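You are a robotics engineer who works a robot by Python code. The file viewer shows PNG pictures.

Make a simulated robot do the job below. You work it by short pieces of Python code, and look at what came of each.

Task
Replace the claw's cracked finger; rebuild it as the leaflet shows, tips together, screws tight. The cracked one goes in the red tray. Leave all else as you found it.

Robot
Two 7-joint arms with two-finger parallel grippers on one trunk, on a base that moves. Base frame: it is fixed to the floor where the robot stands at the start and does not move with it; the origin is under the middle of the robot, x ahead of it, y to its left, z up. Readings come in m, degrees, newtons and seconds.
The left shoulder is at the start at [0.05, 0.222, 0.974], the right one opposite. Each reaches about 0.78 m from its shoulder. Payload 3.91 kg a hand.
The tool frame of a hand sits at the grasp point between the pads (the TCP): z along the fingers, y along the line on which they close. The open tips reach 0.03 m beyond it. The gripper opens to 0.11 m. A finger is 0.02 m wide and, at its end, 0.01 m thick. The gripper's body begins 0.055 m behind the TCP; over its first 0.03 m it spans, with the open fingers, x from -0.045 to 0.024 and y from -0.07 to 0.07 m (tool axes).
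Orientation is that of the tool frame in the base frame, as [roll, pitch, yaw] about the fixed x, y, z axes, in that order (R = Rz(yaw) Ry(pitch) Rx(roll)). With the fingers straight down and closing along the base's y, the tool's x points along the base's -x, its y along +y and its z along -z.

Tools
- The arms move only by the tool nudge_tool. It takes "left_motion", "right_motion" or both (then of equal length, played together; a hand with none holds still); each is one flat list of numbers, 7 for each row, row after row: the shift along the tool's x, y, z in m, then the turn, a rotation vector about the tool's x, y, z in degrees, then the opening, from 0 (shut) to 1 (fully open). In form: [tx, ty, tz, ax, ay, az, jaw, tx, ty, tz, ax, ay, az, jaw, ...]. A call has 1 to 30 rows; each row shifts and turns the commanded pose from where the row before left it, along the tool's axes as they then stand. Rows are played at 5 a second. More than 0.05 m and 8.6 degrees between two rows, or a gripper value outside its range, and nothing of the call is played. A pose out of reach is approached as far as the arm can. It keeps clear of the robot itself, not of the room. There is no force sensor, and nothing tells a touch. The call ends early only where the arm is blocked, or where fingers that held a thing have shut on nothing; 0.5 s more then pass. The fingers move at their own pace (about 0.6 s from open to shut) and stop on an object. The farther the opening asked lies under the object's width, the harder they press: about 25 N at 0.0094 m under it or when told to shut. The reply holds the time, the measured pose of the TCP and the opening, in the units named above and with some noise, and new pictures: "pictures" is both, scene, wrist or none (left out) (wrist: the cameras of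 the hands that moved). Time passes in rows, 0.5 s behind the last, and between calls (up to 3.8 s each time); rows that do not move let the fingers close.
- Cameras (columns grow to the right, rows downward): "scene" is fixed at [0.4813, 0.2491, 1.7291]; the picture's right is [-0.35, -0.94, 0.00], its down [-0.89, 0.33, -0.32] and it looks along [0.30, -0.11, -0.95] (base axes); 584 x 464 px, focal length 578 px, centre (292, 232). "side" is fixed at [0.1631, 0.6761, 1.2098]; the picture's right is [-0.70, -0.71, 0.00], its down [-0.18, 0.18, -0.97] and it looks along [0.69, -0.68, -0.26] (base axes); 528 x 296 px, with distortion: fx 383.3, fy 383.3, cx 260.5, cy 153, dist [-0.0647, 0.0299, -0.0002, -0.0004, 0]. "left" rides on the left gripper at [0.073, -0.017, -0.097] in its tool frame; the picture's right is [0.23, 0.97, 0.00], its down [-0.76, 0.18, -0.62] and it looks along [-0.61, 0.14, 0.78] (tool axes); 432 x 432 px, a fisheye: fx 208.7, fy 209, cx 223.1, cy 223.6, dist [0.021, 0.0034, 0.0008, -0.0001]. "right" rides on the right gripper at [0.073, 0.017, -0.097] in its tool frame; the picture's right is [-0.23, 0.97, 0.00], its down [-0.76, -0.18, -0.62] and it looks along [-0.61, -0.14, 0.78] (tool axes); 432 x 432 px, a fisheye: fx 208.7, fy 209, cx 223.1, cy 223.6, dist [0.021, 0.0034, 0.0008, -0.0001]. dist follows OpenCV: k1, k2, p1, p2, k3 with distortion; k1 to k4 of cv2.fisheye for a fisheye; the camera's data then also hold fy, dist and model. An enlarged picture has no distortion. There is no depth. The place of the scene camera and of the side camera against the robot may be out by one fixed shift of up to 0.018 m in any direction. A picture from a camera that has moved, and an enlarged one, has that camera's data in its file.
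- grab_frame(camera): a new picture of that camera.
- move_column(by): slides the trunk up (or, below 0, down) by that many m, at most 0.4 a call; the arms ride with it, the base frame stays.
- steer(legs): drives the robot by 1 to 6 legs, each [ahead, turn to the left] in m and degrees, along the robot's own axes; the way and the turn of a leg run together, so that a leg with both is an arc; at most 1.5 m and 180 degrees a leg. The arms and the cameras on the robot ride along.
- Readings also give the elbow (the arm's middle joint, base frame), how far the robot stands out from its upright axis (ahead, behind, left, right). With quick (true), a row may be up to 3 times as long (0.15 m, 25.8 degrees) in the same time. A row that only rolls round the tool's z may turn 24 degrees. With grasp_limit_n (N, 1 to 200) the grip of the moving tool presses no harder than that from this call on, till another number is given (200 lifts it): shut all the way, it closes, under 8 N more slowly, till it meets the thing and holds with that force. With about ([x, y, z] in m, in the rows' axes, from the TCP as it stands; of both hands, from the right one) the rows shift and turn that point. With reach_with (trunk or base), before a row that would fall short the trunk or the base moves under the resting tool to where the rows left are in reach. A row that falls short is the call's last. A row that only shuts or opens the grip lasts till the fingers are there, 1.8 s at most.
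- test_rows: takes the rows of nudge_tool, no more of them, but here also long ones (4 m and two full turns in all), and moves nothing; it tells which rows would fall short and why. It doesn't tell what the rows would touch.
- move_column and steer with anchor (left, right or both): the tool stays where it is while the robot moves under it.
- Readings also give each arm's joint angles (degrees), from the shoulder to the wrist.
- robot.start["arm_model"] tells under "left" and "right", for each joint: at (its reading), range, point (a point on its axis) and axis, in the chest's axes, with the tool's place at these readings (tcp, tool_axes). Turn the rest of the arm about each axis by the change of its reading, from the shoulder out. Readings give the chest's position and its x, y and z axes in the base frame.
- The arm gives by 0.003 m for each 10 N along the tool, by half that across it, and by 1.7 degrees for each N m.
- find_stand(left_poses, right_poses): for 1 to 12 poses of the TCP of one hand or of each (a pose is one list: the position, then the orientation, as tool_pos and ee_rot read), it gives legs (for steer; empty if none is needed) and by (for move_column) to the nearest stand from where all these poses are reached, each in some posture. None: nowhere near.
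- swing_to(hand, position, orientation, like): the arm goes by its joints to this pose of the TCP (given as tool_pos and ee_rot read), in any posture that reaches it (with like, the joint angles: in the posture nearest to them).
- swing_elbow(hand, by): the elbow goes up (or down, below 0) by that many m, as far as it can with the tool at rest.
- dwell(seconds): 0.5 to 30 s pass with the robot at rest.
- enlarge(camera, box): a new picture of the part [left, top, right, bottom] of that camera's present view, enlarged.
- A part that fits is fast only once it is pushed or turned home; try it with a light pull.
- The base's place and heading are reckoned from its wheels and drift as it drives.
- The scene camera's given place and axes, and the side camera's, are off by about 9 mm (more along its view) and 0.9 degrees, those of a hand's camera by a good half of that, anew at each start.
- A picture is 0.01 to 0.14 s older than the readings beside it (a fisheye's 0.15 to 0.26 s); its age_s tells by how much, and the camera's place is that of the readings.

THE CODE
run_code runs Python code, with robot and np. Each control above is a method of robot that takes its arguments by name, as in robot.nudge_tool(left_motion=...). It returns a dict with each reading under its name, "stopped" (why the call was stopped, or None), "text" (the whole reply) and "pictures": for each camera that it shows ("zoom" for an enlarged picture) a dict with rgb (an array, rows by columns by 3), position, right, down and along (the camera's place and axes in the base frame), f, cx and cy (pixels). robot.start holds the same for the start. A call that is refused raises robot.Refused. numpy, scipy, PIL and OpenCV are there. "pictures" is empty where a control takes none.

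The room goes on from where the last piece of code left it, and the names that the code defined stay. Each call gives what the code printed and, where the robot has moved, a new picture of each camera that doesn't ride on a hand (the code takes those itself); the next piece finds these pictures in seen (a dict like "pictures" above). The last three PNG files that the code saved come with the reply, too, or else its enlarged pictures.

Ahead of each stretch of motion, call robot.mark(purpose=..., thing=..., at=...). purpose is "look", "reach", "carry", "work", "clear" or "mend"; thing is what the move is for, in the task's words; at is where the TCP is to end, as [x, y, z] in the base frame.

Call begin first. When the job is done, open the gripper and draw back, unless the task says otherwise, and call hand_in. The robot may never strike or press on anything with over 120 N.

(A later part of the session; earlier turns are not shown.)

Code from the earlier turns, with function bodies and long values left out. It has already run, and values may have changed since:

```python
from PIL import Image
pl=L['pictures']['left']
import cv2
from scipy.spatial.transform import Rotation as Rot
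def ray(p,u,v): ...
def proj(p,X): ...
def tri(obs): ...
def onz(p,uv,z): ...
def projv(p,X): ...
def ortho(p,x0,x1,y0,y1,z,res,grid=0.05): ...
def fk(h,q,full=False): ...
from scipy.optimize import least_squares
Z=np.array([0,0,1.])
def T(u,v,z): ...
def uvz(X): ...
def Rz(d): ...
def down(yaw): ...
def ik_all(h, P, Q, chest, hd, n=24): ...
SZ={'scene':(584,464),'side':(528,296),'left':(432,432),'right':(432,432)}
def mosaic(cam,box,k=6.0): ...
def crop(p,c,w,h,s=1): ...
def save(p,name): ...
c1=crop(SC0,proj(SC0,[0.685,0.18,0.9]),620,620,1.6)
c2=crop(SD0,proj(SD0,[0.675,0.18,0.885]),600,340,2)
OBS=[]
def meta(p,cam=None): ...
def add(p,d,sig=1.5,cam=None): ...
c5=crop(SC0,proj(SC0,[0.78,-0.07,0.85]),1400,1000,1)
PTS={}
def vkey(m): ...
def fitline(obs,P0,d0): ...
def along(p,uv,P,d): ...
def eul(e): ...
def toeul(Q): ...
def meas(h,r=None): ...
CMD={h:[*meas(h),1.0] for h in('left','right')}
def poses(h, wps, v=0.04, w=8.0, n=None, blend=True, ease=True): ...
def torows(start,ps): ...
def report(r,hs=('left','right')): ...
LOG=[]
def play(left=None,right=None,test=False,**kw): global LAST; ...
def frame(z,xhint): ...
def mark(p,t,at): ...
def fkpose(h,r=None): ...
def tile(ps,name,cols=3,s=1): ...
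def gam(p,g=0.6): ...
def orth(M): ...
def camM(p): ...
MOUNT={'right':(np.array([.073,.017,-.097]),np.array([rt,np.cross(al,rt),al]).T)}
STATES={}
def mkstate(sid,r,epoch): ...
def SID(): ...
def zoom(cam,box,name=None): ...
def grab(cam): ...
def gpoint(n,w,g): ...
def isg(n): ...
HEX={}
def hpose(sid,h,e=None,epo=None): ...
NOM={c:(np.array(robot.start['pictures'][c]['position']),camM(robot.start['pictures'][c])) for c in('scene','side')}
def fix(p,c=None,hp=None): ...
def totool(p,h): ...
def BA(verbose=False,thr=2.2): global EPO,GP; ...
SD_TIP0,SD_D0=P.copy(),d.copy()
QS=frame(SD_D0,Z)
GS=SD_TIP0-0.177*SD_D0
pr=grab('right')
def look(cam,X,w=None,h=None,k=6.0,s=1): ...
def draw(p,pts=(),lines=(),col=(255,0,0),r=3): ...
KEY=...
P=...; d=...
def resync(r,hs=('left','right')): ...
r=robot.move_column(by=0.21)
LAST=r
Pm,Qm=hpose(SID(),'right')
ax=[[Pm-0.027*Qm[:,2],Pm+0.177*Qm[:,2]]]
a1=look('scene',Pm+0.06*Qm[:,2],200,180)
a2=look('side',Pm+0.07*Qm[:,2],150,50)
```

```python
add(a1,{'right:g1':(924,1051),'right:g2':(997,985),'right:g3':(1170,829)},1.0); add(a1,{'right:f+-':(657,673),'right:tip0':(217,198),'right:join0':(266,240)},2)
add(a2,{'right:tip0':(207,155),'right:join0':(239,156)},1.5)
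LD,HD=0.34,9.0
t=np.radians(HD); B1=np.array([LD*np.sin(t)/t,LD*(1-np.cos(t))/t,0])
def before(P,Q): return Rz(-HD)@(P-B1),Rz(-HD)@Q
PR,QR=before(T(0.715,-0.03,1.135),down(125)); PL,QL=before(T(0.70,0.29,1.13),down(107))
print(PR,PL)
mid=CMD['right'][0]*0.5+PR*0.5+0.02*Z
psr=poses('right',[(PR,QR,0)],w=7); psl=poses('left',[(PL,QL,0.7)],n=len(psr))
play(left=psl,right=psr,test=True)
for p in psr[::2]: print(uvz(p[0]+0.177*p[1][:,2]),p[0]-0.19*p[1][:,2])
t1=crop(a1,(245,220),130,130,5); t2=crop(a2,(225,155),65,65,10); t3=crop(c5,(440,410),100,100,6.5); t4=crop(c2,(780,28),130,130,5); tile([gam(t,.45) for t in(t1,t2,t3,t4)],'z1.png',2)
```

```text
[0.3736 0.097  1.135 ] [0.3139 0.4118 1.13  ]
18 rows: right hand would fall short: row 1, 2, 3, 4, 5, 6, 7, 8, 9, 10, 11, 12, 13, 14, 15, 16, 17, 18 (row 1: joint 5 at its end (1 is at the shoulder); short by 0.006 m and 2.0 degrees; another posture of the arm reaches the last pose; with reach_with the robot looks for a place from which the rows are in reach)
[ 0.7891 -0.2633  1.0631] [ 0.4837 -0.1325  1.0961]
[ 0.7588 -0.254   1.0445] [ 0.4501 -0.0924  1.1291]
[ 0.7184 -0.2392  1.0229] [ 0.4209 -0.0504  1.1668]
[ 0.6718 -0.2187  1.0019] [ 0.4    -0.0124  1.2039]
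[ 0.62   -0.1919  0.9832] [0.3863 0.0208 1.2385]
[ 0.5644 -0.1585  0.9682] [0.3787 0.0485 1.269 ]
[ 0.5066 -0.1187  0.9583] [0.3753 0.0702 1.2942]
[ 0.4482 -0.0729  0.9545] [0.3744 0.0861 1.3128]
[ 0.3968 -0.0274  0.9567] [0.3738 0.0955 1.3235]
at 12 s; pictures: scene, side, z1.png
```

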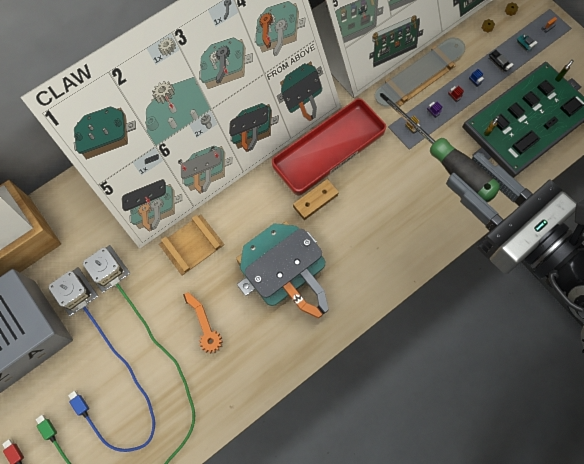

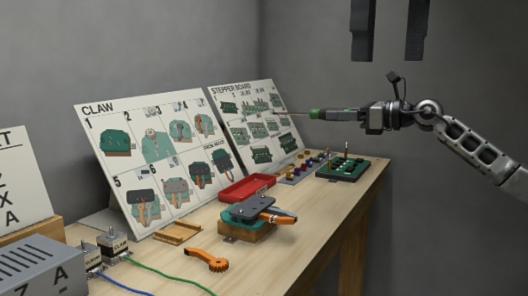

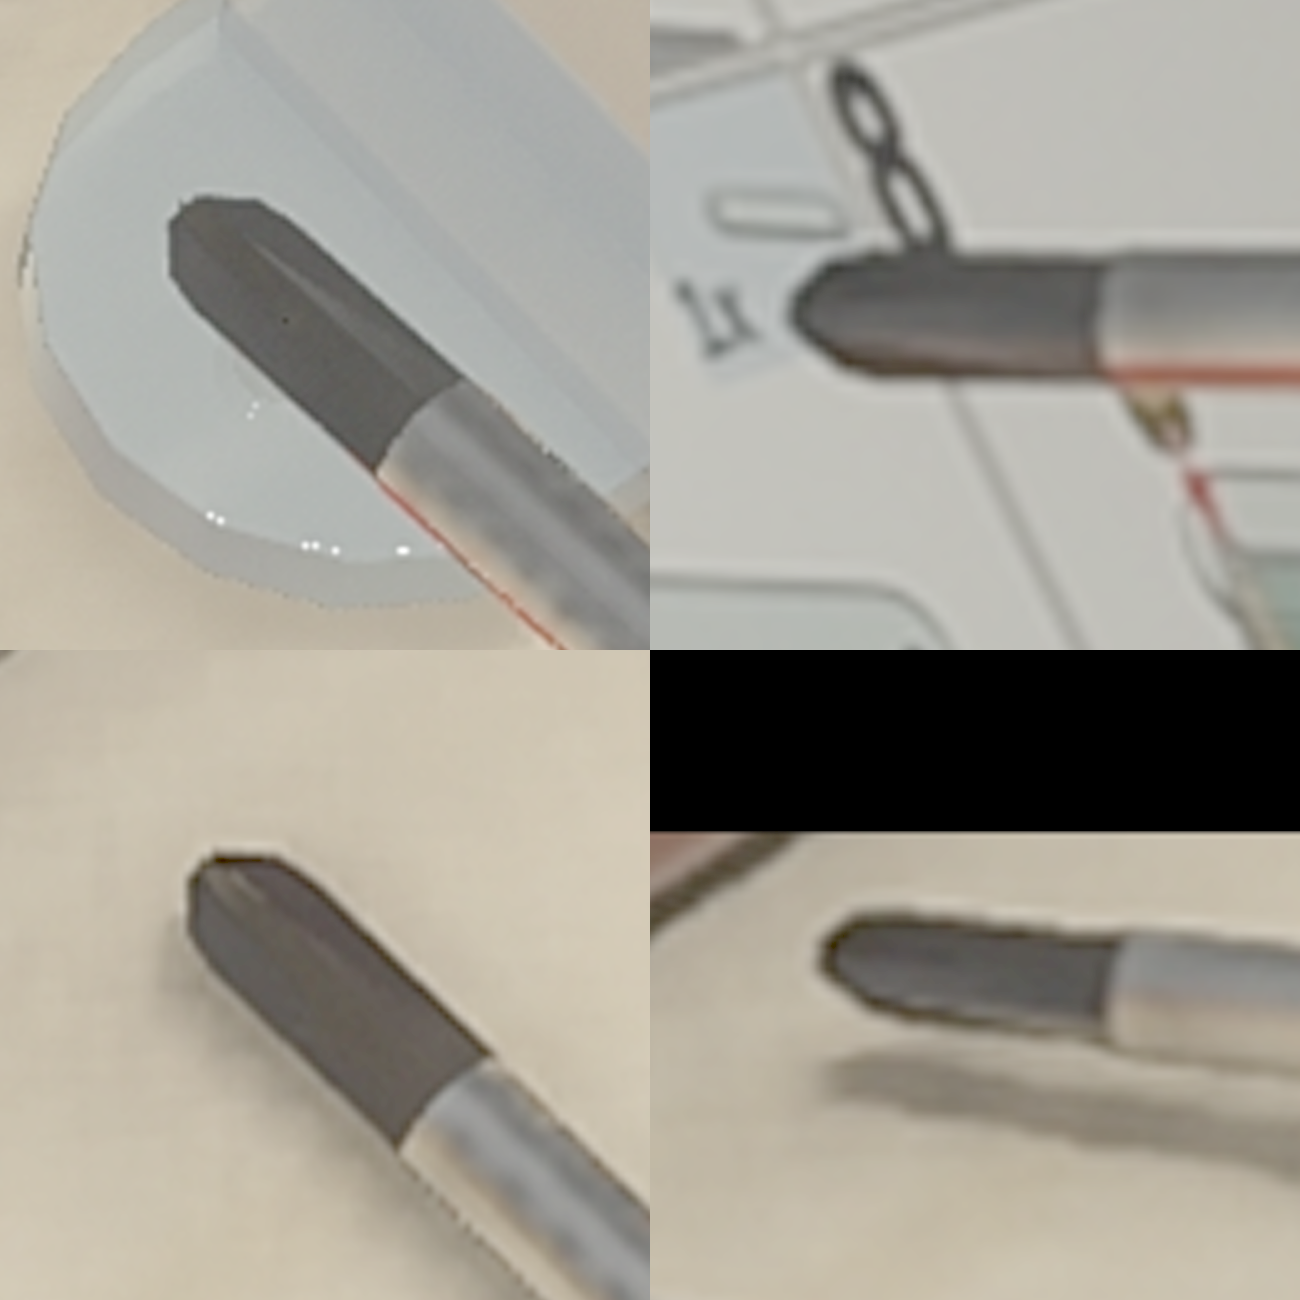

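```python
def zyz(hd,pitch,roll):
    # tool z at heading hd, pitched down by pitch, camera on top; then roll about tool z
    z=Rz(hd)@[np.cos(np.radians(pitch)),0,-np.sin(np.radians(pitch))]; x=Rz(hd)@[np.sin(np.radians(pitch)),0,np.cos(np.radians(pitch))]
    return np.array([x,np.cross(z,x),z]).T@Rz(roll)
P0=CMD['right'][0]
for H in (70,110):
    # final: tool x heading = 125-9+180 => roll = H-(296-360)
    wps=[(P0+(PR-P0)*s,zyz(19.35+(H-19.35)*s,3.45+86.55*s,(H+64)*s),0) for s in np.linspace(0.1,1,10)]
    print(np.abs(wps[-1][1]-QR).max())
    psr=poses('right',wps,w=7); psl=poses('left',[(PL,QL,0.7)],n=len(psr))
    play(left=psl,right=psr,test=True)
    for p in psr[::3]: print(uvz(p[0]+0.177*p[1][:,2]),p[0]-0.19*p[1][:,2])
```

```text
3.3306690738754696e-16
22 rows: right hand would fall short: row 2 (row 2: joint 5 at its end (1 is at the shoulder); short by 0.008 m and 3.0 degrees; another posture of the arm reaches the last pose; with reach_with the robot looks for a place from which the rows are in reach)
[ 0.7908 -0.2585  1.0633] [ 0.4883 -0.1407  1.095 ]
[ 0.756  -0.2114  1.0389] [ 0.4662 -0.1352  1.1352]
[ 0.7088 -0.1615  1.0135] [ 0.4486 -0.1232  1.1782]
[ 0.6511 -0.1145  0.9904] [ 0.4361 -0.1022  1.2197]
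[ 0.5842 -0.0753  0.9707] [ 0.4253 -0.0672  1.2585]
[ 0.511  -0.0442  0.9579] [ 0.4133 -0.0188  1.291 ]
[ 0.4371 -0.0249  0.954 ] [0.3939 0.0444 1.3147]
[ 0.3856 -0.0167  0.958 ] [0.3736 0.097  1.325 ]
6.089690279223573e-17
24 rows: every row is in reach
[ 0.7915 -0.2581  1.0637] [ 0.4896 -0.1424  1.0942]
[ 0.7616 -0.2078  1.044 ] [ 0.4768 -0.1496  1.1268]
[ 0.7191 -0.1551  1.0222] [ 0.4694 -0.1504  1.1632]
[ 0.6655 -0.1063  1.0008] [ 0.467  -0.1407  1.2002]
[ 0.6018 -0.0648  0.9814] [ 0.4663 -0.1165  1.2363]
[ 0.5312 -0.034   0.9658] [ 0.4614 -0.0745  1.2698]
[ 0.462  -0.0193  0.9555] [ 0.441  -0.0111  1.2994]
[ 0.4041 -0.0161  0.955 ] [0.3975 0.0652 1.32  ]
at 12 s; pictures: scene, side
```

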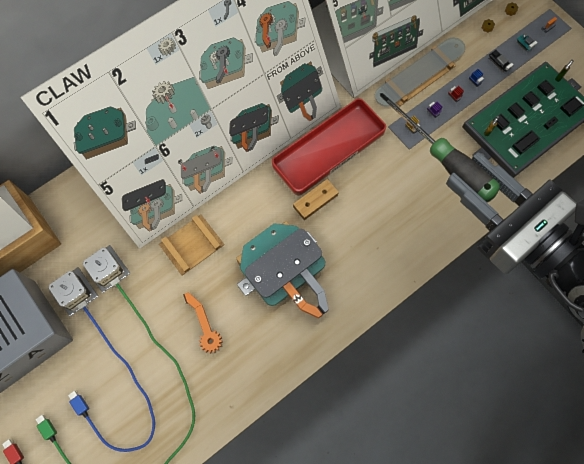

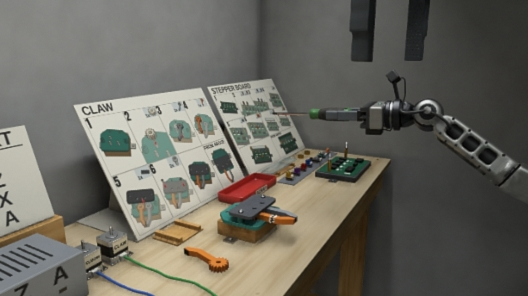

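```python
mark('carry','screwdriver',PR)
r=play(left=psl,right=psr); print(r['text'])
```

```text
t 17.4 stopped None chest [-0.0001, 0.0001, 1.1826]
left uvz [0.4208 0.3035 1.1304] err mm [0.  1.8 0.4] deg [-0.18  0.13 -0.  ] w 0.077 q [137.9, 88.2, -110.6, 113.9, -76.7, 114.0, -53.7] elb [0.22 0.47 1.2 ]
right uvz [ 0.3851 -0.0168  1.1351] err mm [-0.5 -0.1  0.1] deg [-0.07 -0.21 -0.1 ] w 0.033 q [92.1, -7.9, -64.4, 79.8, -92.6, 115.2, 151.6] elb [ 0.28 -0.26  1.2 ]
time_s: 17.4
left_tool_pos: [0.3134, 0.4135, 1.1304]
left_ee_rot: [179.9, -0.2, -82.0]
left_gripper_width: 0.077
left_joint angles: [137.9, 88.2, -110.6, 113.9, -76.7, 114.0, -53.7]
left_elbow: [0.075, 0.5191, 1.1989]
right_tool_pos: [0.3731, 0.0968, 1.1351]
right_ee_rot: [-179.8, -0.1, -64.1]
right_gripper_width: 0.033
right_joint angles: [92.1, -7.9, -64.4, 79.8, -92.6, 115.2, 151.6]
right_elbow: [0.3444, -0.1626, 1.2035]
left joints allow a turn about the tool's z of: [110.0, -220.0]
right joints allow a turn about the tool's z of: [20.0, -320.0]
trunk travel left (down, up): [-0.426, 0.057]
robot x, y, heading: [-0.001, 0.0017, 0.1]
stands out: [0.434, 0.293, 0.578, 0.293]
chest position: [-0.0001, 0.0001, 1.1826]
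chest axes: [[1.0, 0.0, -0.0001], [0.0, 1.0, 0.0], [0.0001, 0.0, 1.0]]
at 17 s; pictures: scene, side
```

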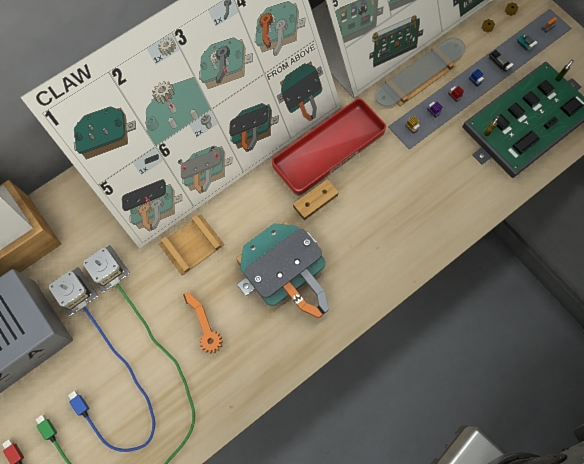

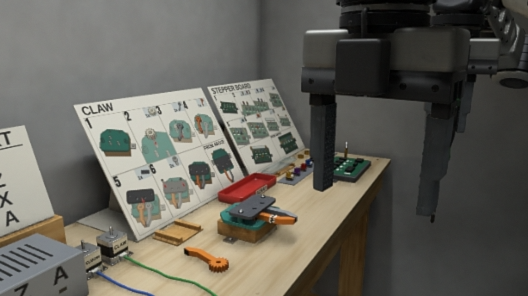

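```python
SID()
mark('carry','screwdriver',T(0.715,-0.03,1.135))
r0=LAST
r=robot.steer(legs=[[LD,HD]]); LAST=r; LOG.append(r); EPOCH=1; SID()
print(r['text']); print({k:v for k,v in r['pictures']['scene'].items() if k!='rgb'})
resync(r); report(r)
pr=grab('right'); pl=grab('left'); tile([pl,pr],'r.png',2,1.6)
```

```text
time_s: 19.8
left_tool_pos: [0.5883, 0.483, 1.1312]
left_ee_rot: [179.9, -0.2, -73.1]
left_gripper_width: 0.077
left_joint angles: [137.9, 88.2, -110.6, 113.9, -76.7, 114.0, -53.7]
left_elbow: [0.3379, 0.5513, 1.2015]
right_tool_pos: [0.6964, 0.1804, 1.1356]
right_ee_rot: [-179.7, 0.0, -55.0]
right_gripper_width: 0.033
right_joint angles: [92.1, -7.9, -64.3, 79.9, -92.7, 115.2, 151.6]
right_elbow: [0.7047, -0.0813, 1.2044]
trunk travel left (down, up): [-0.425, 0.058]
robot x, y, heading: [0.3425, 0.0281, 9.1]
stands out: [0.433, 0.293, 0.578, 0.293]
chest position: [0.3436, 0.0272, 1.1817]
chest axes: [[0.9877, 0.1561, 0.0007], [-0.1561, 0.9877, 0.0], [-0.0007, -0.0001, 1.0]]
{'position': array([0.4813, 0.2492, 1.7291]), 'right': array([-0.3521, -0.936 ,  0.    ]), 'down': array([-0.8864,  0.3335, -0.321 ]), 'along': array([ 0.3004, -0.113 , -0.9471]), 'f': 578.4, 'cx': 292.0, 'cy': 232.0, 'age_s': 0.048}
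t 19.8 stopped None chest [0.3436, 0.0272, 1.1817]
left uvz [0.704  0.2893 1.1312] err mm [-0.2  0.   0.6] deg [ 0.03  0.09 -0.03] w 0.077 q [137.9, 88.2, -110.6, 113.9, -76.7, 114.0, -53.7] elb [0.48 0.43 1.2 ]
right uvz [ 0.7187 -0.0317  1.1356] err mm [-0.2 -0.1  0.7] deg [-0.02 -0.02 -0.01] w 0.033 q [92.1, -7.9, -64.3, 79.9, -92.7, 115.2, 151.6] elb [ 0.65 -0.28  1.2 ]
at 20 s; pictures: scene, side, r.png
```

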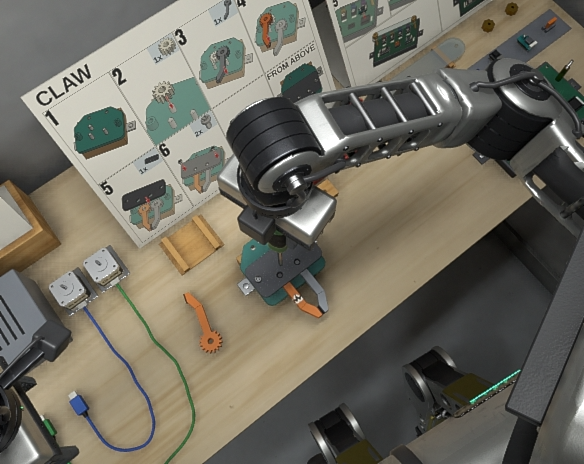

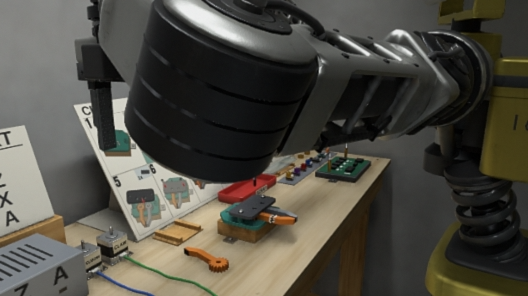

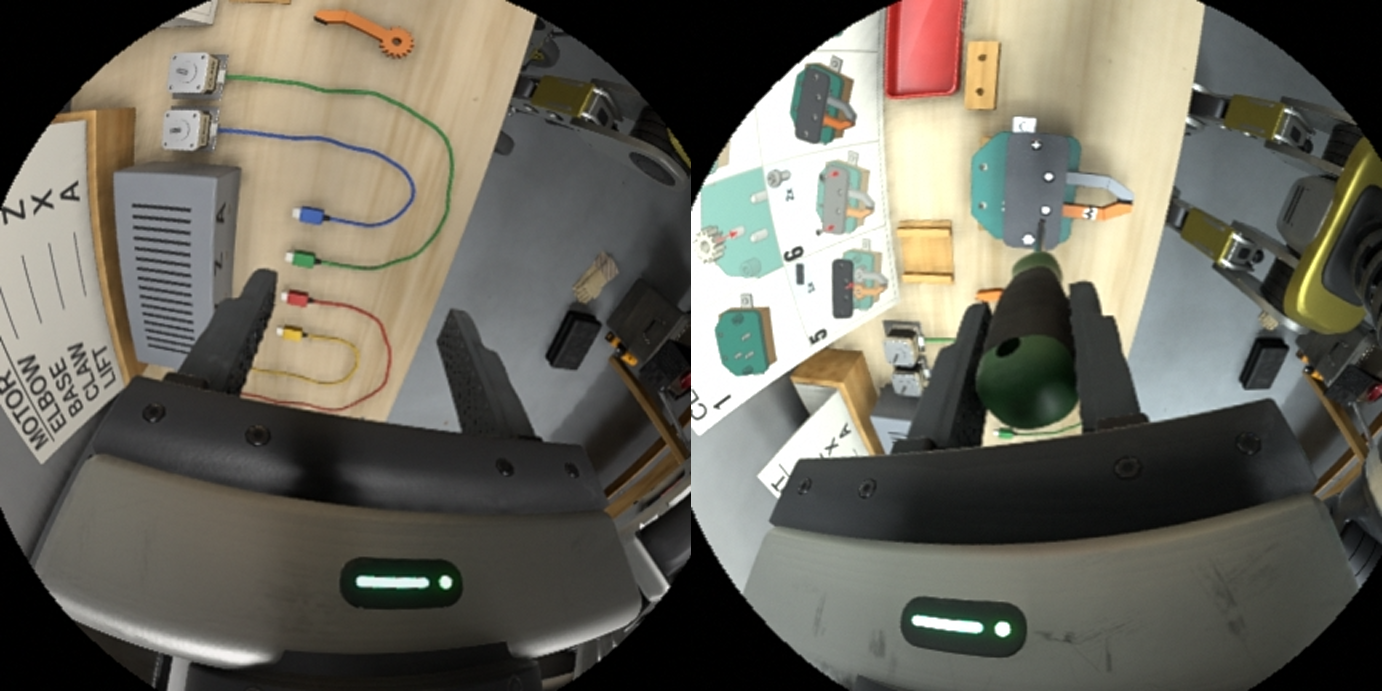

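```python
b1=mosaic('right',[115,20,285,185]); save(b1,'z1.png'); print(b1['rgb'].shape)
b2=mosaic('left',[95,0,270,100]); save(b2,'z2.png'); print(b2['rgb'].shape)
Pm,Qm=hpose(SID(),'right'); tip=Pm+0.177*Qm[:,2]
b3=look('scene',tip,s=1.5); b4=look('side',tip-0.02*Z,s=1.5); tile([gam(b3,.7),gam(b4,.7)],'z3.png',1)
```

```text
(1187, 1275, 3)
(875, 1292, 3)
at 20 s; pictures: z1.png, z2.png, z3.png
```

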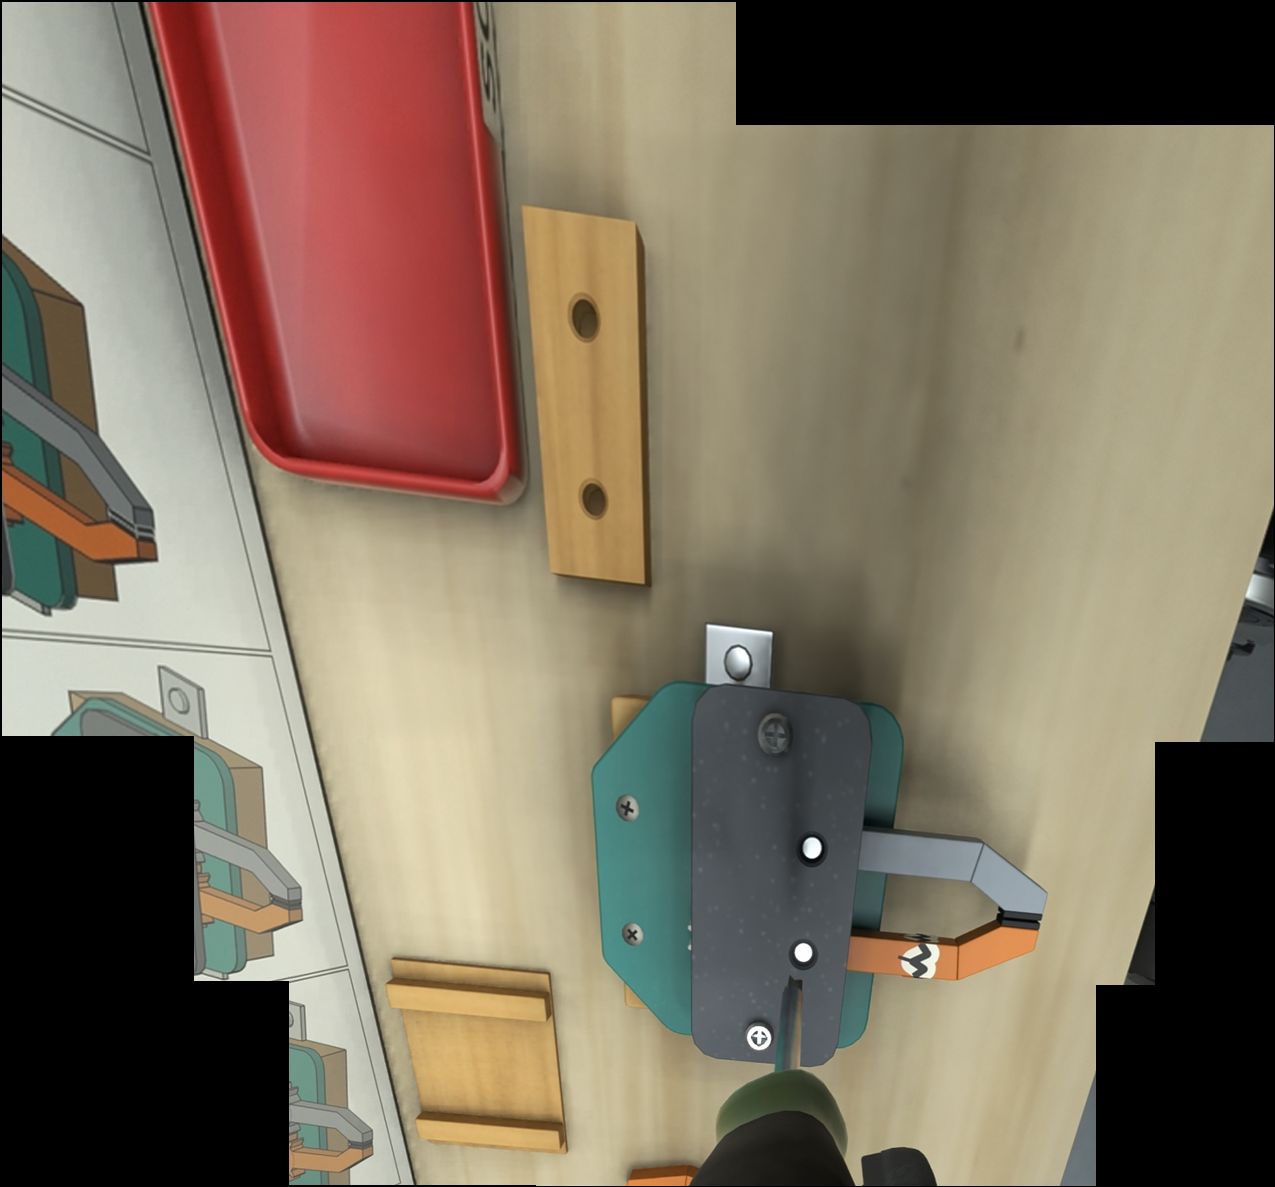

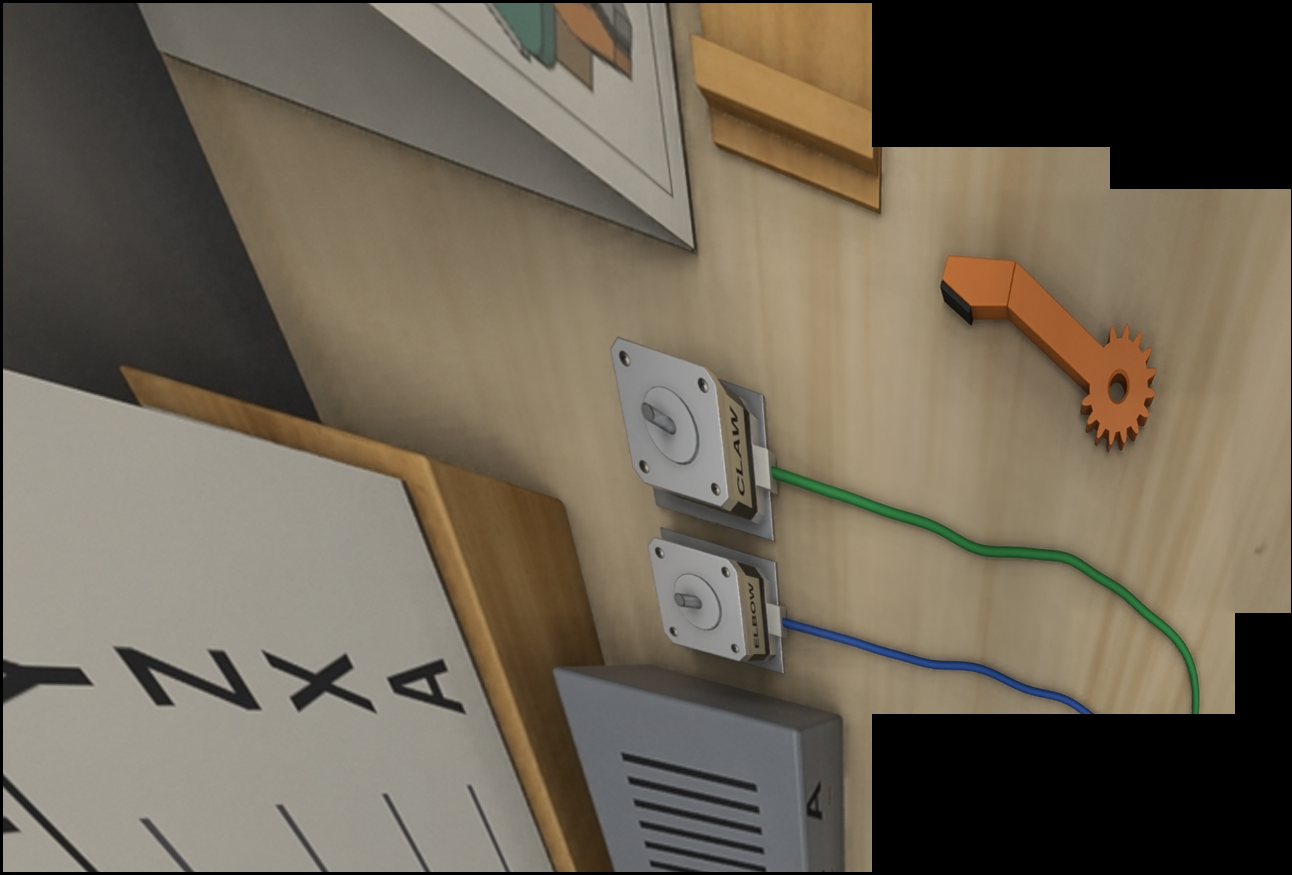

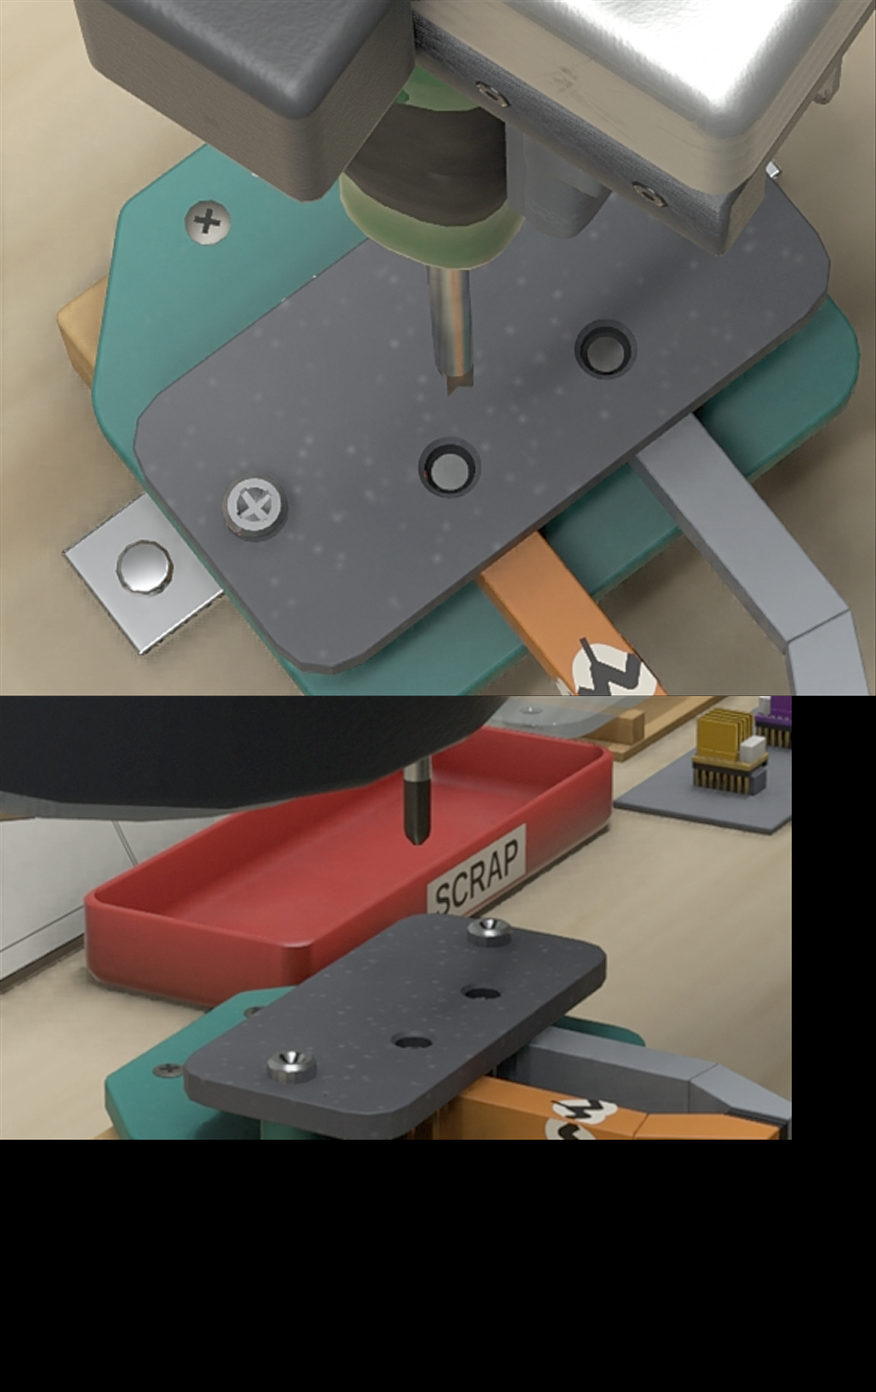

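```python
add(b1,dict(A=(759,1037),B=(775,733),h1=(803.5,954),h2=(812,849),cs1=(632,934),cs2=(627,808),ob_o=(957,979),ob_i=(957,946),gb_i=(971,878),gb_o=(983,842),ot_o=(1033,950),knot=(1019,339),bh1=(594,499),bh2=(584,317),bk1=(551,573),bk2=(644,583),bk3=(635,222),bk4=(522,206),rk2=(566,1153),rk3=(549,973),lf2=(347,968)),1.5)
add(b2,dict(lf1=(673,196),rk2=(879,209),rk1=(714,142),spare=(1118,386),sp_i=(1008,305),sp_o=(1015,262),ms=(702,385),mp=(762,393)),1.5)
add(b4,{'right:tip0':(417,149),'right:join0':(418,85)},2); add(b1,{'right:join0':(793,993)},2); add(b3,{'right:join0':(454,359)},2.5)
BA(); BA(['A','B','h1','h2','knot','bh1','bh2','spare','right:tip0','right:join0'])
t1=crop(b1,(795,990),60,60,10); t2=crop(b3,(456,370),100,100,6); t3=crop(b1,(759,1037),50,50,12); t4=crop(b3,(254,505),100,100,6); tile([gam(t1,.6),gam(t2,.6),t3,t4],'z1.png',2)
```

```text
cost 62.8 512 GP [ 0.0235  0.0459  0.0252 -0.0642  0.0249  0.0064 -0.0882  0.0096  0.001   0.0298] EPO [ 0.0001 -0.0001 -0.0005  0.      0.0005  0.    ]
scene [  4.1 -14.9 -12. ] [-0.4   0.08  0.51] sd [1.5 1.9 1.7] [0.12 0.09 0.09]
side [-6.8 -7.4  0.3] [0.12 0.06 0.04] sd [1.4 1.4 1.8] [0.09 0.1  0.09]
left [-1.2  1.9 -2.4] [ 0.05 -0.45 -0.18] sd [0.2 0.3 0.5] [0.13 0.09 0.06]
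right [ 6.4 -2.1  4.3] [-0.47  0.02 -0.15] sd [0.1 0.3 0.5] [0.07 0.05 0.05]
(0, 'right') [ 0.1  0.   0.4 -0.  -0.3  0.2]
(1, 'left') [-0. -0. -0. -0. -0. -0.]
(1, 'right') [ 0.8 -0.1 -0.4  0.  -0.3 -1.4]
(2, 'right') [-0.7 -0.  -0.2 -0.   0.1  0.3]
(4, 'right') [-0.2  0.1 -0.   0.   0.4  0.6]
(6, 'left') [ 0.   0.1 -0.  -0.   0.1  0.3]
(6, 'right') [-0.1 -0.   0.1 -0.2 -0.1 -0.1]
res right 1 bk3 [-4.6  3.5]
res right 6 right:join0 [5.5 2.6]
cost 62.8 512 GP [ 0.0235  0.0459  0.0252 -0.0642  0.0249  0.0064 -0.0882  0.0096  0.001   0.0298] EPO [ 0.0001 -0.0001 -0.0005  0.      0.0005  0.    ]
scene [  4.1 -14.9 -12. ] [-0.4   0.08  0.51] sd [1.5 1.9 1.7] [0.12 0.09 0.09]
side [-6.8 -7.4  0.3] [0.12 0.06 0.04] sd [1.4 1.4 1.8] [0.09 0.1  0.09]
left [-1.2  1.9 -2.4] [ 0.05 -0.45 -0.18] sd [0.2 0.3 0.5] [0.13 0.09 0.06]
right [ 6.4 -2.1  4.3] [-0.47  0.02 -0.15] sd [0.1 0.3 0.5] [0.07 0.05 0.05]
(0, 'right') [ 0.1  0.   0.4 -0.  -0.3  0.2]
(1, 'left') [ 0. -0. -0. -0. -0. -0.]
(1, 'right') [ 0.8 -0.1 -0.4  0.  -0.3 -1.4]
(2, 'right') [-0.7 -0.  -0.2 -0.   0.1  0.3]
(4, 'right') [-0.2  0.1 -0.   0.   0.4  0.6]
(6, 'left') [ 0.   0.1 -0.  -0.   0.1  0.3]
(6, 'right') [-0.1 -0.   0.1 -0.2 -0.1 -0.1]
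res right 1 bk3 [-4.6  3.5]
res right 6 right:join0 [5.5 2.6]
A [0.7297 0.0026 0.914 ] [0.6 0.6 0.8]
B [ 0.7294 -0.0893  0.914 ] [0.6 0.7 0.8]
h1 [ 0.7155 -0.0267  0.9104] [0.6 0.7 0.8]
h2 [ 0.7153 -0.0594  0.9104] [0.6 0.7 0.8]
knot [ 0.6653 -0.1861  0.8505] [0.7 0.9 0.9]
bh1 [ 0.79   -0.1401  0.8661] [0.7 0.8 0.9]
bh2 [ 0.7899 -0.1762  0.8661] [0.8 0.8 0.9]
spare [0.7092 0.1124 0.8621] [0.6 0.7 0.9]
right:tip0 [-0.002   0.0024  0.1798] [0.8 0.5 0.7]
right:join0 [-0.0022  0.0027  0.1648] [0.5 0.4 0.6]
at 20 s; pictures: z1.png
```

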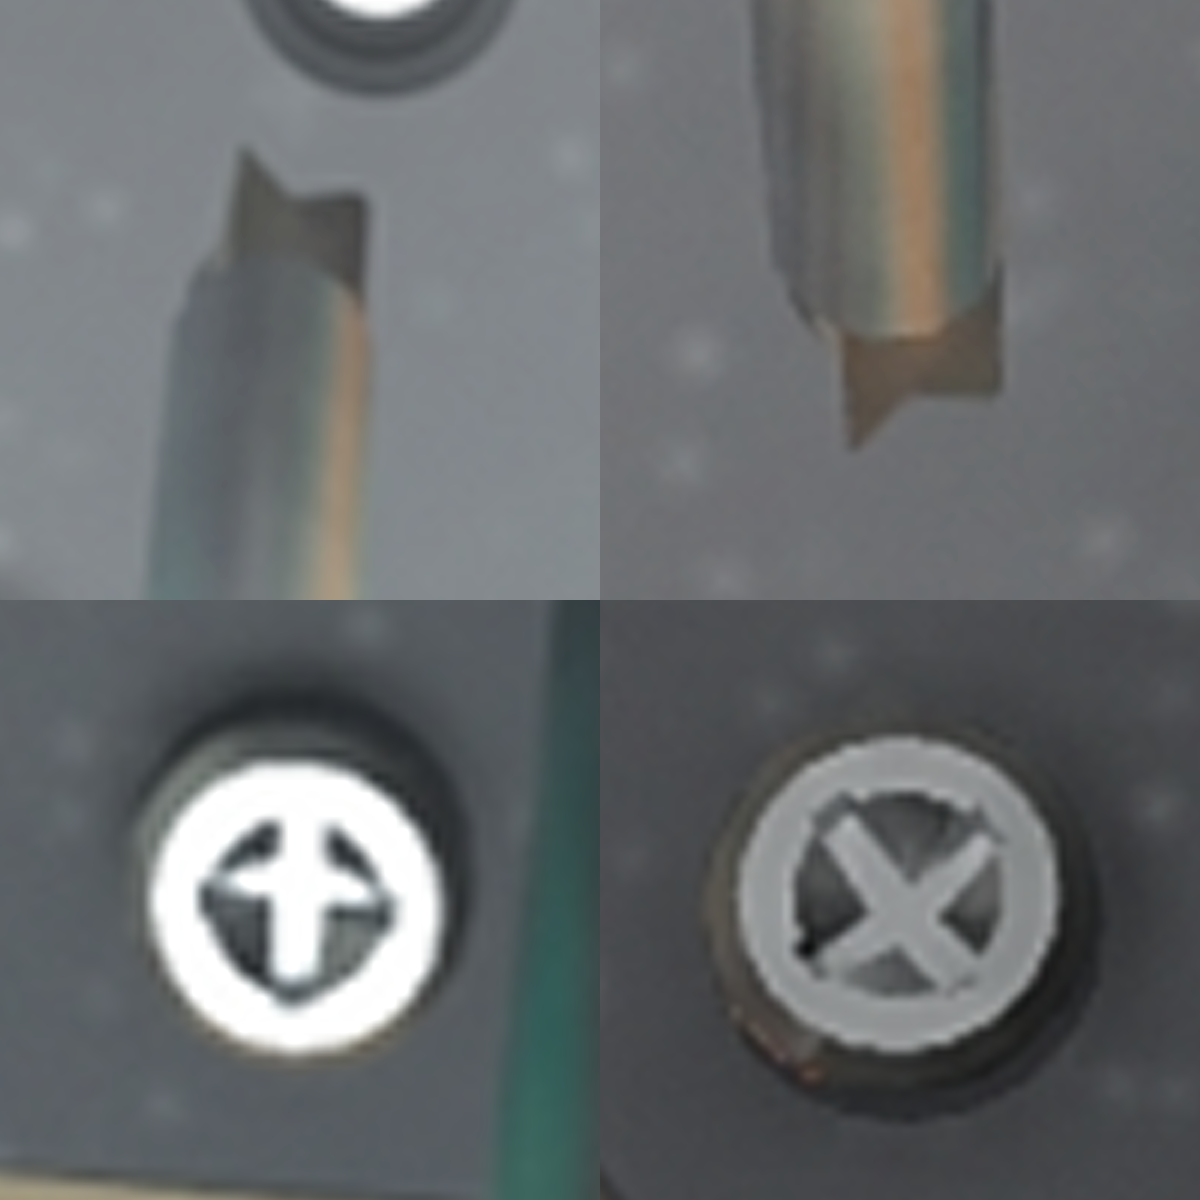

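```python
OBS[:]=[(m,n.replace('0','1') if (m['sid']==6 and n in('right:tip0','right:join0')) else n,uv,s) for m,n,uv,s in OBS if not(m['sid']==6 and n=='right:join0' and m['cam']!='side')]
add(t1,{'right:join1':(273,355)},10); add(t2,{'right:join1':(885-600,225)},10)
BA(['A','B','h1','h2','knot','bh1','bh2','spare','right:tip0','right:join0','right:join1'])
def ontz(p,uv,z,h='right'): return onz(totool(fix(p),h),uv,z)
for p,uvs in [(t1,[(243,147),(368,198)]),(t2,[(253,451),(402,396)])]:
    a,b=[ontz(p,uv,0.1745) for uv in uvs]; print(a,b,np.linalg.norm(a-b),(np.degrees(np.arctan2(*(b-a)[[1,0]]))+45)%90)
def ang(p,uv1,uv2,z):
    a,b=onz(fix(p),uv1,z),onz(fix(p),uv2,z); return np.degrees(np.arctan2(*(b-a)[[1,0]]))
print('A cross',ang(t4,(230,222),(366,380),.913),ang(t4,(222,368),(388,240),.913))
print('B cross',ang(c1,(672,170),(699,204),.913),ang(c1,(669,201),(702,175),.913))
print('handle front',ontz(b1,(782,1128),0.068),ontz(b3,(432,185),0.068), 'shaft base',ontz(b1,(788,1070),0.105))
print(tri([(totool(fix(b1),'right'),(782,1128)),(totool(fix(b3),'right'),(432,185))]))
J=PTS['right:join1']; Pm,Qm=hpose(SID(),'right'); print('tip s',along(b4,(417,149),Pm+Qm@J,Qm[:,2]))
```

```text
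cost 65.4 510 GP [ 0.0235  0.0459  0.0252 -0.0642  0.0249  0.0064 -0.0883  0.0096  0.001   0.0299] EPO [ 0.0004 -0.0004 -0.0004  0.0001  0.0006 -0.0001]
scene [  3.8 -15.9 -12.1] [-0.45  0.11  0.5 ] sd [1.5 1.9 1.8] [0.12 0.09 0.09]
side [-6.8 -7.7  0.4] [0.12 0.06 0.02] sd [1.5 1.4 1.8] [0.09 0.1  0.09]
left [-1.2  2.  -2.5] [ 0.06 -0.44 -0.18] sd [0.2 0.3 0.5] [0.13 0.09 0.06]
right [ 6.4 -2.   4.2] [-0.44  0.03 -0.16] sd [0.1 0.3 0.5] [0.08 0.05 0.05]
(0, 'right') [ 0.1  0.   0.5 -0.1 -0.4  0.3]
(1, 'left') [-0. -0. -0.  0. -0. -0.]
(1, 'right') [ 0.7 -0.1 -0.4  0.1  0.  -0.7]
(2, 'right') [-0.7  0.  -0.1  0.   0.1  0.3]
(4, 'right') [-0.   0.1 -0.1 -0.   0.1  0. ]
(6, 'left') [ 0.   0.  -0.  -0.   0.1  0.3]
(6, 'right') [-0.1 -0.   0.1 -0.2 -0.2 -0.1]
res right 1 bk3 [-4.8  3.6]
res right 6 right:join1 [50.3  1.2]
A [0.7298 0.0025 0.9141] [0.6 0.7 0.8]
B [ 0.7294 -0.0895  0.9142] [0.6 0.7 0.8]
h1 [ 0.7155 -0.0269  0.9105] [0.6 0.7 0.8]
h2 [ 0.7154 -0.0596  0.9105] [0.6 0.7 0.8]
knot [ 0.6653 -0.1863  0.8507] [0.7 0.9 0.9]
bh1 [ 0.79   -0.1403  0.8662] [0.8 0.8 0.9]
bh2 [ 0.79   -0.1763  0.8662] [0.8 0.9 0.9]
spare [0.7092 0.1122 0.8623] [0.6 0.7 0.9]
right:tip0 [-0.0017  0.0013  0.1795] [1.1 0.8 0.8]
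right:join0 [-0.0021  0.0019  0.1645] [1.1 0.8 0.7]
right:join1 [-0.002   0.0024  0.1647] [0.4 0.4 0.8]
[0.0017 0.0006 0.1745] [-0.0005  0.004   0.1745] 0.00407993570665385 79.19870329856735
[-0.0056  0.0037  0.1745] [-0.0022  0.0061  0.1745] 0.004132023270568836 80.17958058595325
A cross -160.50904879535065 -72.39012955041017
B cross -164.24831223158432 -71.80254035048118
handle front [0.0005 0.0009 0.068 ] [-0.0044  0.0024  0.068 ] shaft base [-0.0015  0.0009  0.105 ]
(array([-0.0027,  0.0005,  0.0754]), [0.56, 0.56])
tip s (np.float64(0.01477669276350634), np.float64(0.000566852632715576))
at 20 s; pictures: none, as the robot has not moved
```

```python
OBS[:]=[o for o in OBS if o[1] not in('right:join1','right:tip1')]
TIP=np.array([-0.0016,0.0011,0.1795])
def tipat(X,yaw): Q=down(yaw); return (np.array(X)-Q@TIP,Q,0.0)
tg=tipat(PTS['A']+0.005*Z,187.5)
mark('reach','left screw',tg[0])
r=play(right=poses('right',[tipat(PTS['A']+0.02*Z,180),tg],v=0.012))
def tiplook(X,name='z1.png',s=3,cams=('scene','side','right'),marks=None,w=160):
    out=[]
    for c in cams:
        p=look(c,X); out.append(crop(p,proj(fix(p),X),w,w,s))
    tile([gam(draw(p,marks,r=2) if marks is not None else p,.75) for p in out],name,3); return out
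Pm,Qm=hpose(SID(),'right'); tp=Pm+Qm@TIP
o=tiplook(PTS['A']+0.005*Z,marks=[PTS['A'],tp,tp+0.015*Z],w=110,s=4.5)
b1=mosaic('right',[130,60,310,185]); save(draw(b1,[PTS[n] for n in PTS if ':' not in n and n[:2] in('A','B','h1','h2','cs','rk','ob','gb','br','bo','sp','bh')],r=2),'z2.png')
```

```text
t 22.2 stopped None chest [0.3446, 0.0271, 1.1823]
right uvz [0.7338 0.0032 1.0969] err mm [ 2.2 -0.1 -1.7] deg [-0.02 -0.1   0.  ] w 0.033 q [102.7, -10.4, -83.9, 72.3, -79.3, 97.3, 85.6] elb [ 0.64 -0.27  1.25]
at 22 s; pictures: scene, side, z1.png, z2.png
```

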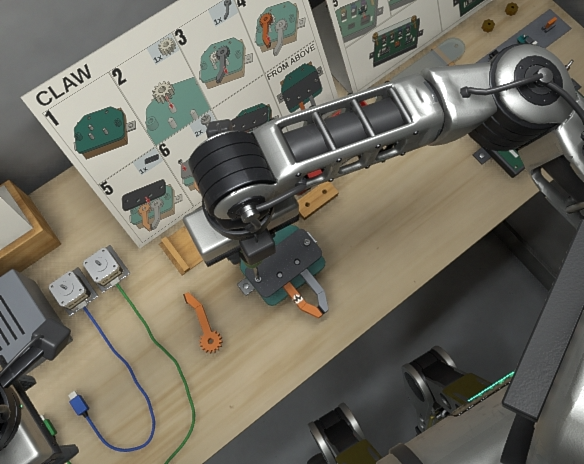

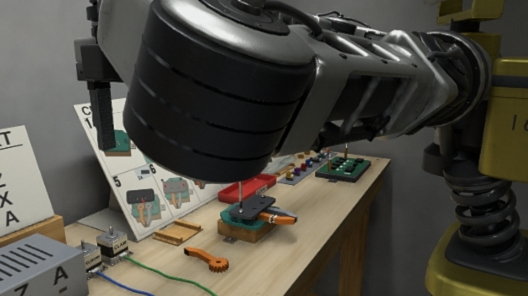

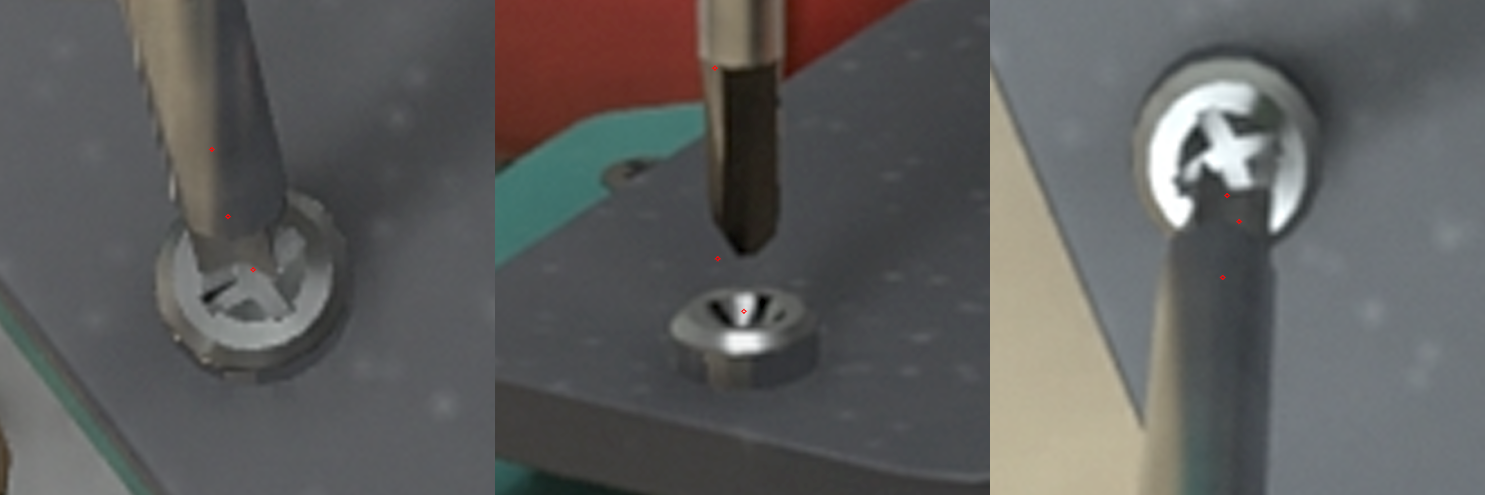

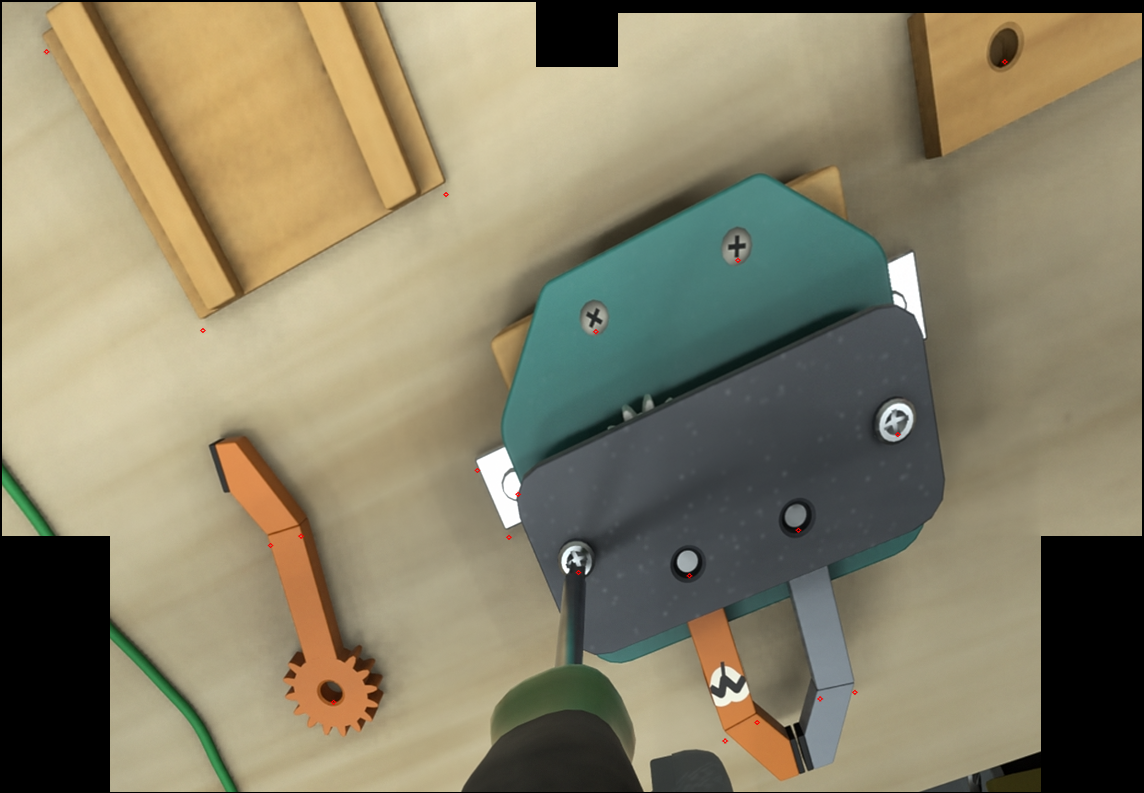

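```python
def pnp(obs,h,sp=0.003,sr=0.0012,show=True):
    # obs: list of (picture,{name or xyz:uv}); hand pose from a hand camera, commanded pose as prior
    sid=obs[0][0]['sid']; P0=CMD[h][0]; Q0=STATES[(sid,h)]['Q']
    def f(x):
        hp=(P0+x[:3],cv2.Rodrigues(x[3:])[0]@Q0)
        return np.r_[np.concatenate([(projv(fix(p,hp=hp),[PTS[n] for n in d])-np.array(list(d.values()))).ravel()/(p['f']/1000) for p,d in obs]),x[:3]/sp,x[3:]/sr]
    s=least_squares(f,np.zeros(6),x_scale=.001,loss='soft_l1',f_scale=2)
    STATES[(sid,h)]['P']=P0+s.x[:3]; HEX[(sid,h)]=np.r_[0,0,0,s.x[3:]]
    if show: print('true-cmd mm',(uvz(s.x[:3])*1000).round(2),'rot vs cmd deg',np.degrees(uvz(Rot.from_matrix(hpose(sid,h)[1]@CMD[h][1].T).as_rotvec())).round(2),'res',s.fun[:-6].round(1))
    return s.x
d7=dict(A=(576,559),B=(896,420),h1=(688,563),h2=(797,518),cs1=(594,317),cs2=(736.5,246),spare=(330,692),sp_i=(269,535),sp_o=(300,524),rk2=(202,317),rk3=(444,181),ob_o=(725,730),gb_o=(853,683),gb_i=(817,690),bh1=(1004,47),br1=(476,460),br2=(506,528))
pnp([(b1,d7)],'right')
J,e=tri([(fix(o[0]),(228,180)),(fix(o[1]),(246,55)),(fix(o[2]),(233,265))]); print(uvz(J-PTS['A'])*1000,e)
J2,e=tri([(fix(o[0]),(228,180)),(fix(o[1]),(246,55))]); print(uvz(J2-PTS['A'])*1000,e)
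Pm,Qm=hpose(SID(),'right'); print('join in tool',Qm.T@(J-Pm), along(o[1],(250,255),J,-Z))
print('cam pose vs cmd',uvz(b1['position']-CMD['right'][0]-CMD['right'][1]@MOUNT['right'][0])*1000,'fk',uvz(fkpose('right')[0]-CMD['right'][0])*1000)
```

```text
true-cmd mm [-0.92  0.33  0.29] rot vs cmd deg [ 0.   -0.16  0.03] res [ 0.5  0.9  0.4  1.  -0.4  0.5 -0.2 -0.5  0.   0.8 -0.1 -0.1  1.7  0.4 -0.6 -0.8 -1.1  0.9 -1.4  0.7  0.3 -0.1 -1.7  0.6  0.4 -1.5  1.8 -2.  -0.2
  0.3 -0.4 -1.   1.4 -1.6]
[ 0.0263  0.0686 20.1263] [0.11, 0.15, 0.04]
[-0.0081  0.0828 20.1577] [0.13, 0.13]
join in tool [-0.0011  0.0013  0.1647] (np.float64(0.01570314053386307), np.float64(0.0002335439562955477))
cam pose vs cmd [ 0.6236 -1.9085 -0.547 ] fk [ 1.7588 -0.5613 -0.4402]
at 22 s; pictures: none, as the robot has not moved
```

```python
add(b1,d7,1.5)
TIP=np.array([-0.0012,0.0013,0.1804])
def shift(h,d,n=3,jaw=None):
    P,Q,j=CMD[h]; return [[P+np.array(d)*s,Q,j if jaw is None else jaw] for s in np.sin(np.linspace(0,np.pi/2,n+1)[1:])]
ps=shift('right',-0.0092*Z,4)
mark('work','left screw',ps[-1][0])
r=play(right=ps)
Pm,Qm=CMD['right'][:2]; tp=Pm+Qm@TIP
o=tiplook(PTS['A']+0.005*Z,marks=[PTS['A'],J-0.0092*Z],w=110,s=4.5)
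try: print(robot.test_rows(right_motion=[0,0,0,0,0,-20,0]*12,about=[float(x) for x in TIP])['text'])
except Exception as e: print('ERR',e)
print(r['text'])
```

```text
t 23.3 stopped None chest [0.3444, 0.027, 1.1824]
right uvz [0.7324 0.0029 1.0903] err mm [ 0.9 -0.3  0.9] deg [-0.23 -0.16 -0.1 ] w 0.033 q [102.0, -10.5, -84.6, 72.8, -79.8, 96.6, 86.0] elb [ 0.64 -0.27  1.25]
every row is in reach
time_s: 23.3
left_tool_pos: [0.5895, 0.4825, 1.1311]
left_ee_rot: [179.9, -0.2, -73.1]
left_gripper_width: 0.077
left_joint angles: [137.9, 88.2, -110.6, 113.9, -76.7, 114.1, -53.7]
left_elbow: [0.336, 0.5525, 1.1975]
right_tool_pos: [0.6994, 0.2175, 1.0903]
right_ee_rot: [179.8, -0.2, 7.4]
right_gripper_width: 0.033
right_joint angles: [102.0, -10.5, -84.6, 72.8, -79.8, 96.6, 86.0]
right_elbow: [0.6959, -0.0695, 1.2455]
right joints allow a turn about the tool's z of: [90.0, -250.0]
trunk travel left (down, up): [-0.425, 0.058]
robot x, y, heading: [0.346, 0.0256, 9.0]
stands out: [0.48, 0.293, 0.578, 0.293]
chest position: [0.3444, 0.027, 1.1824]
chest axes: [[0.9877, 0.1562, 0.0001], [-0.1562, 0.9877, 0.0002], [-0.0001, -0.0002, 1.0]]
at 23 s; pictures: scene, side, z1.png
```

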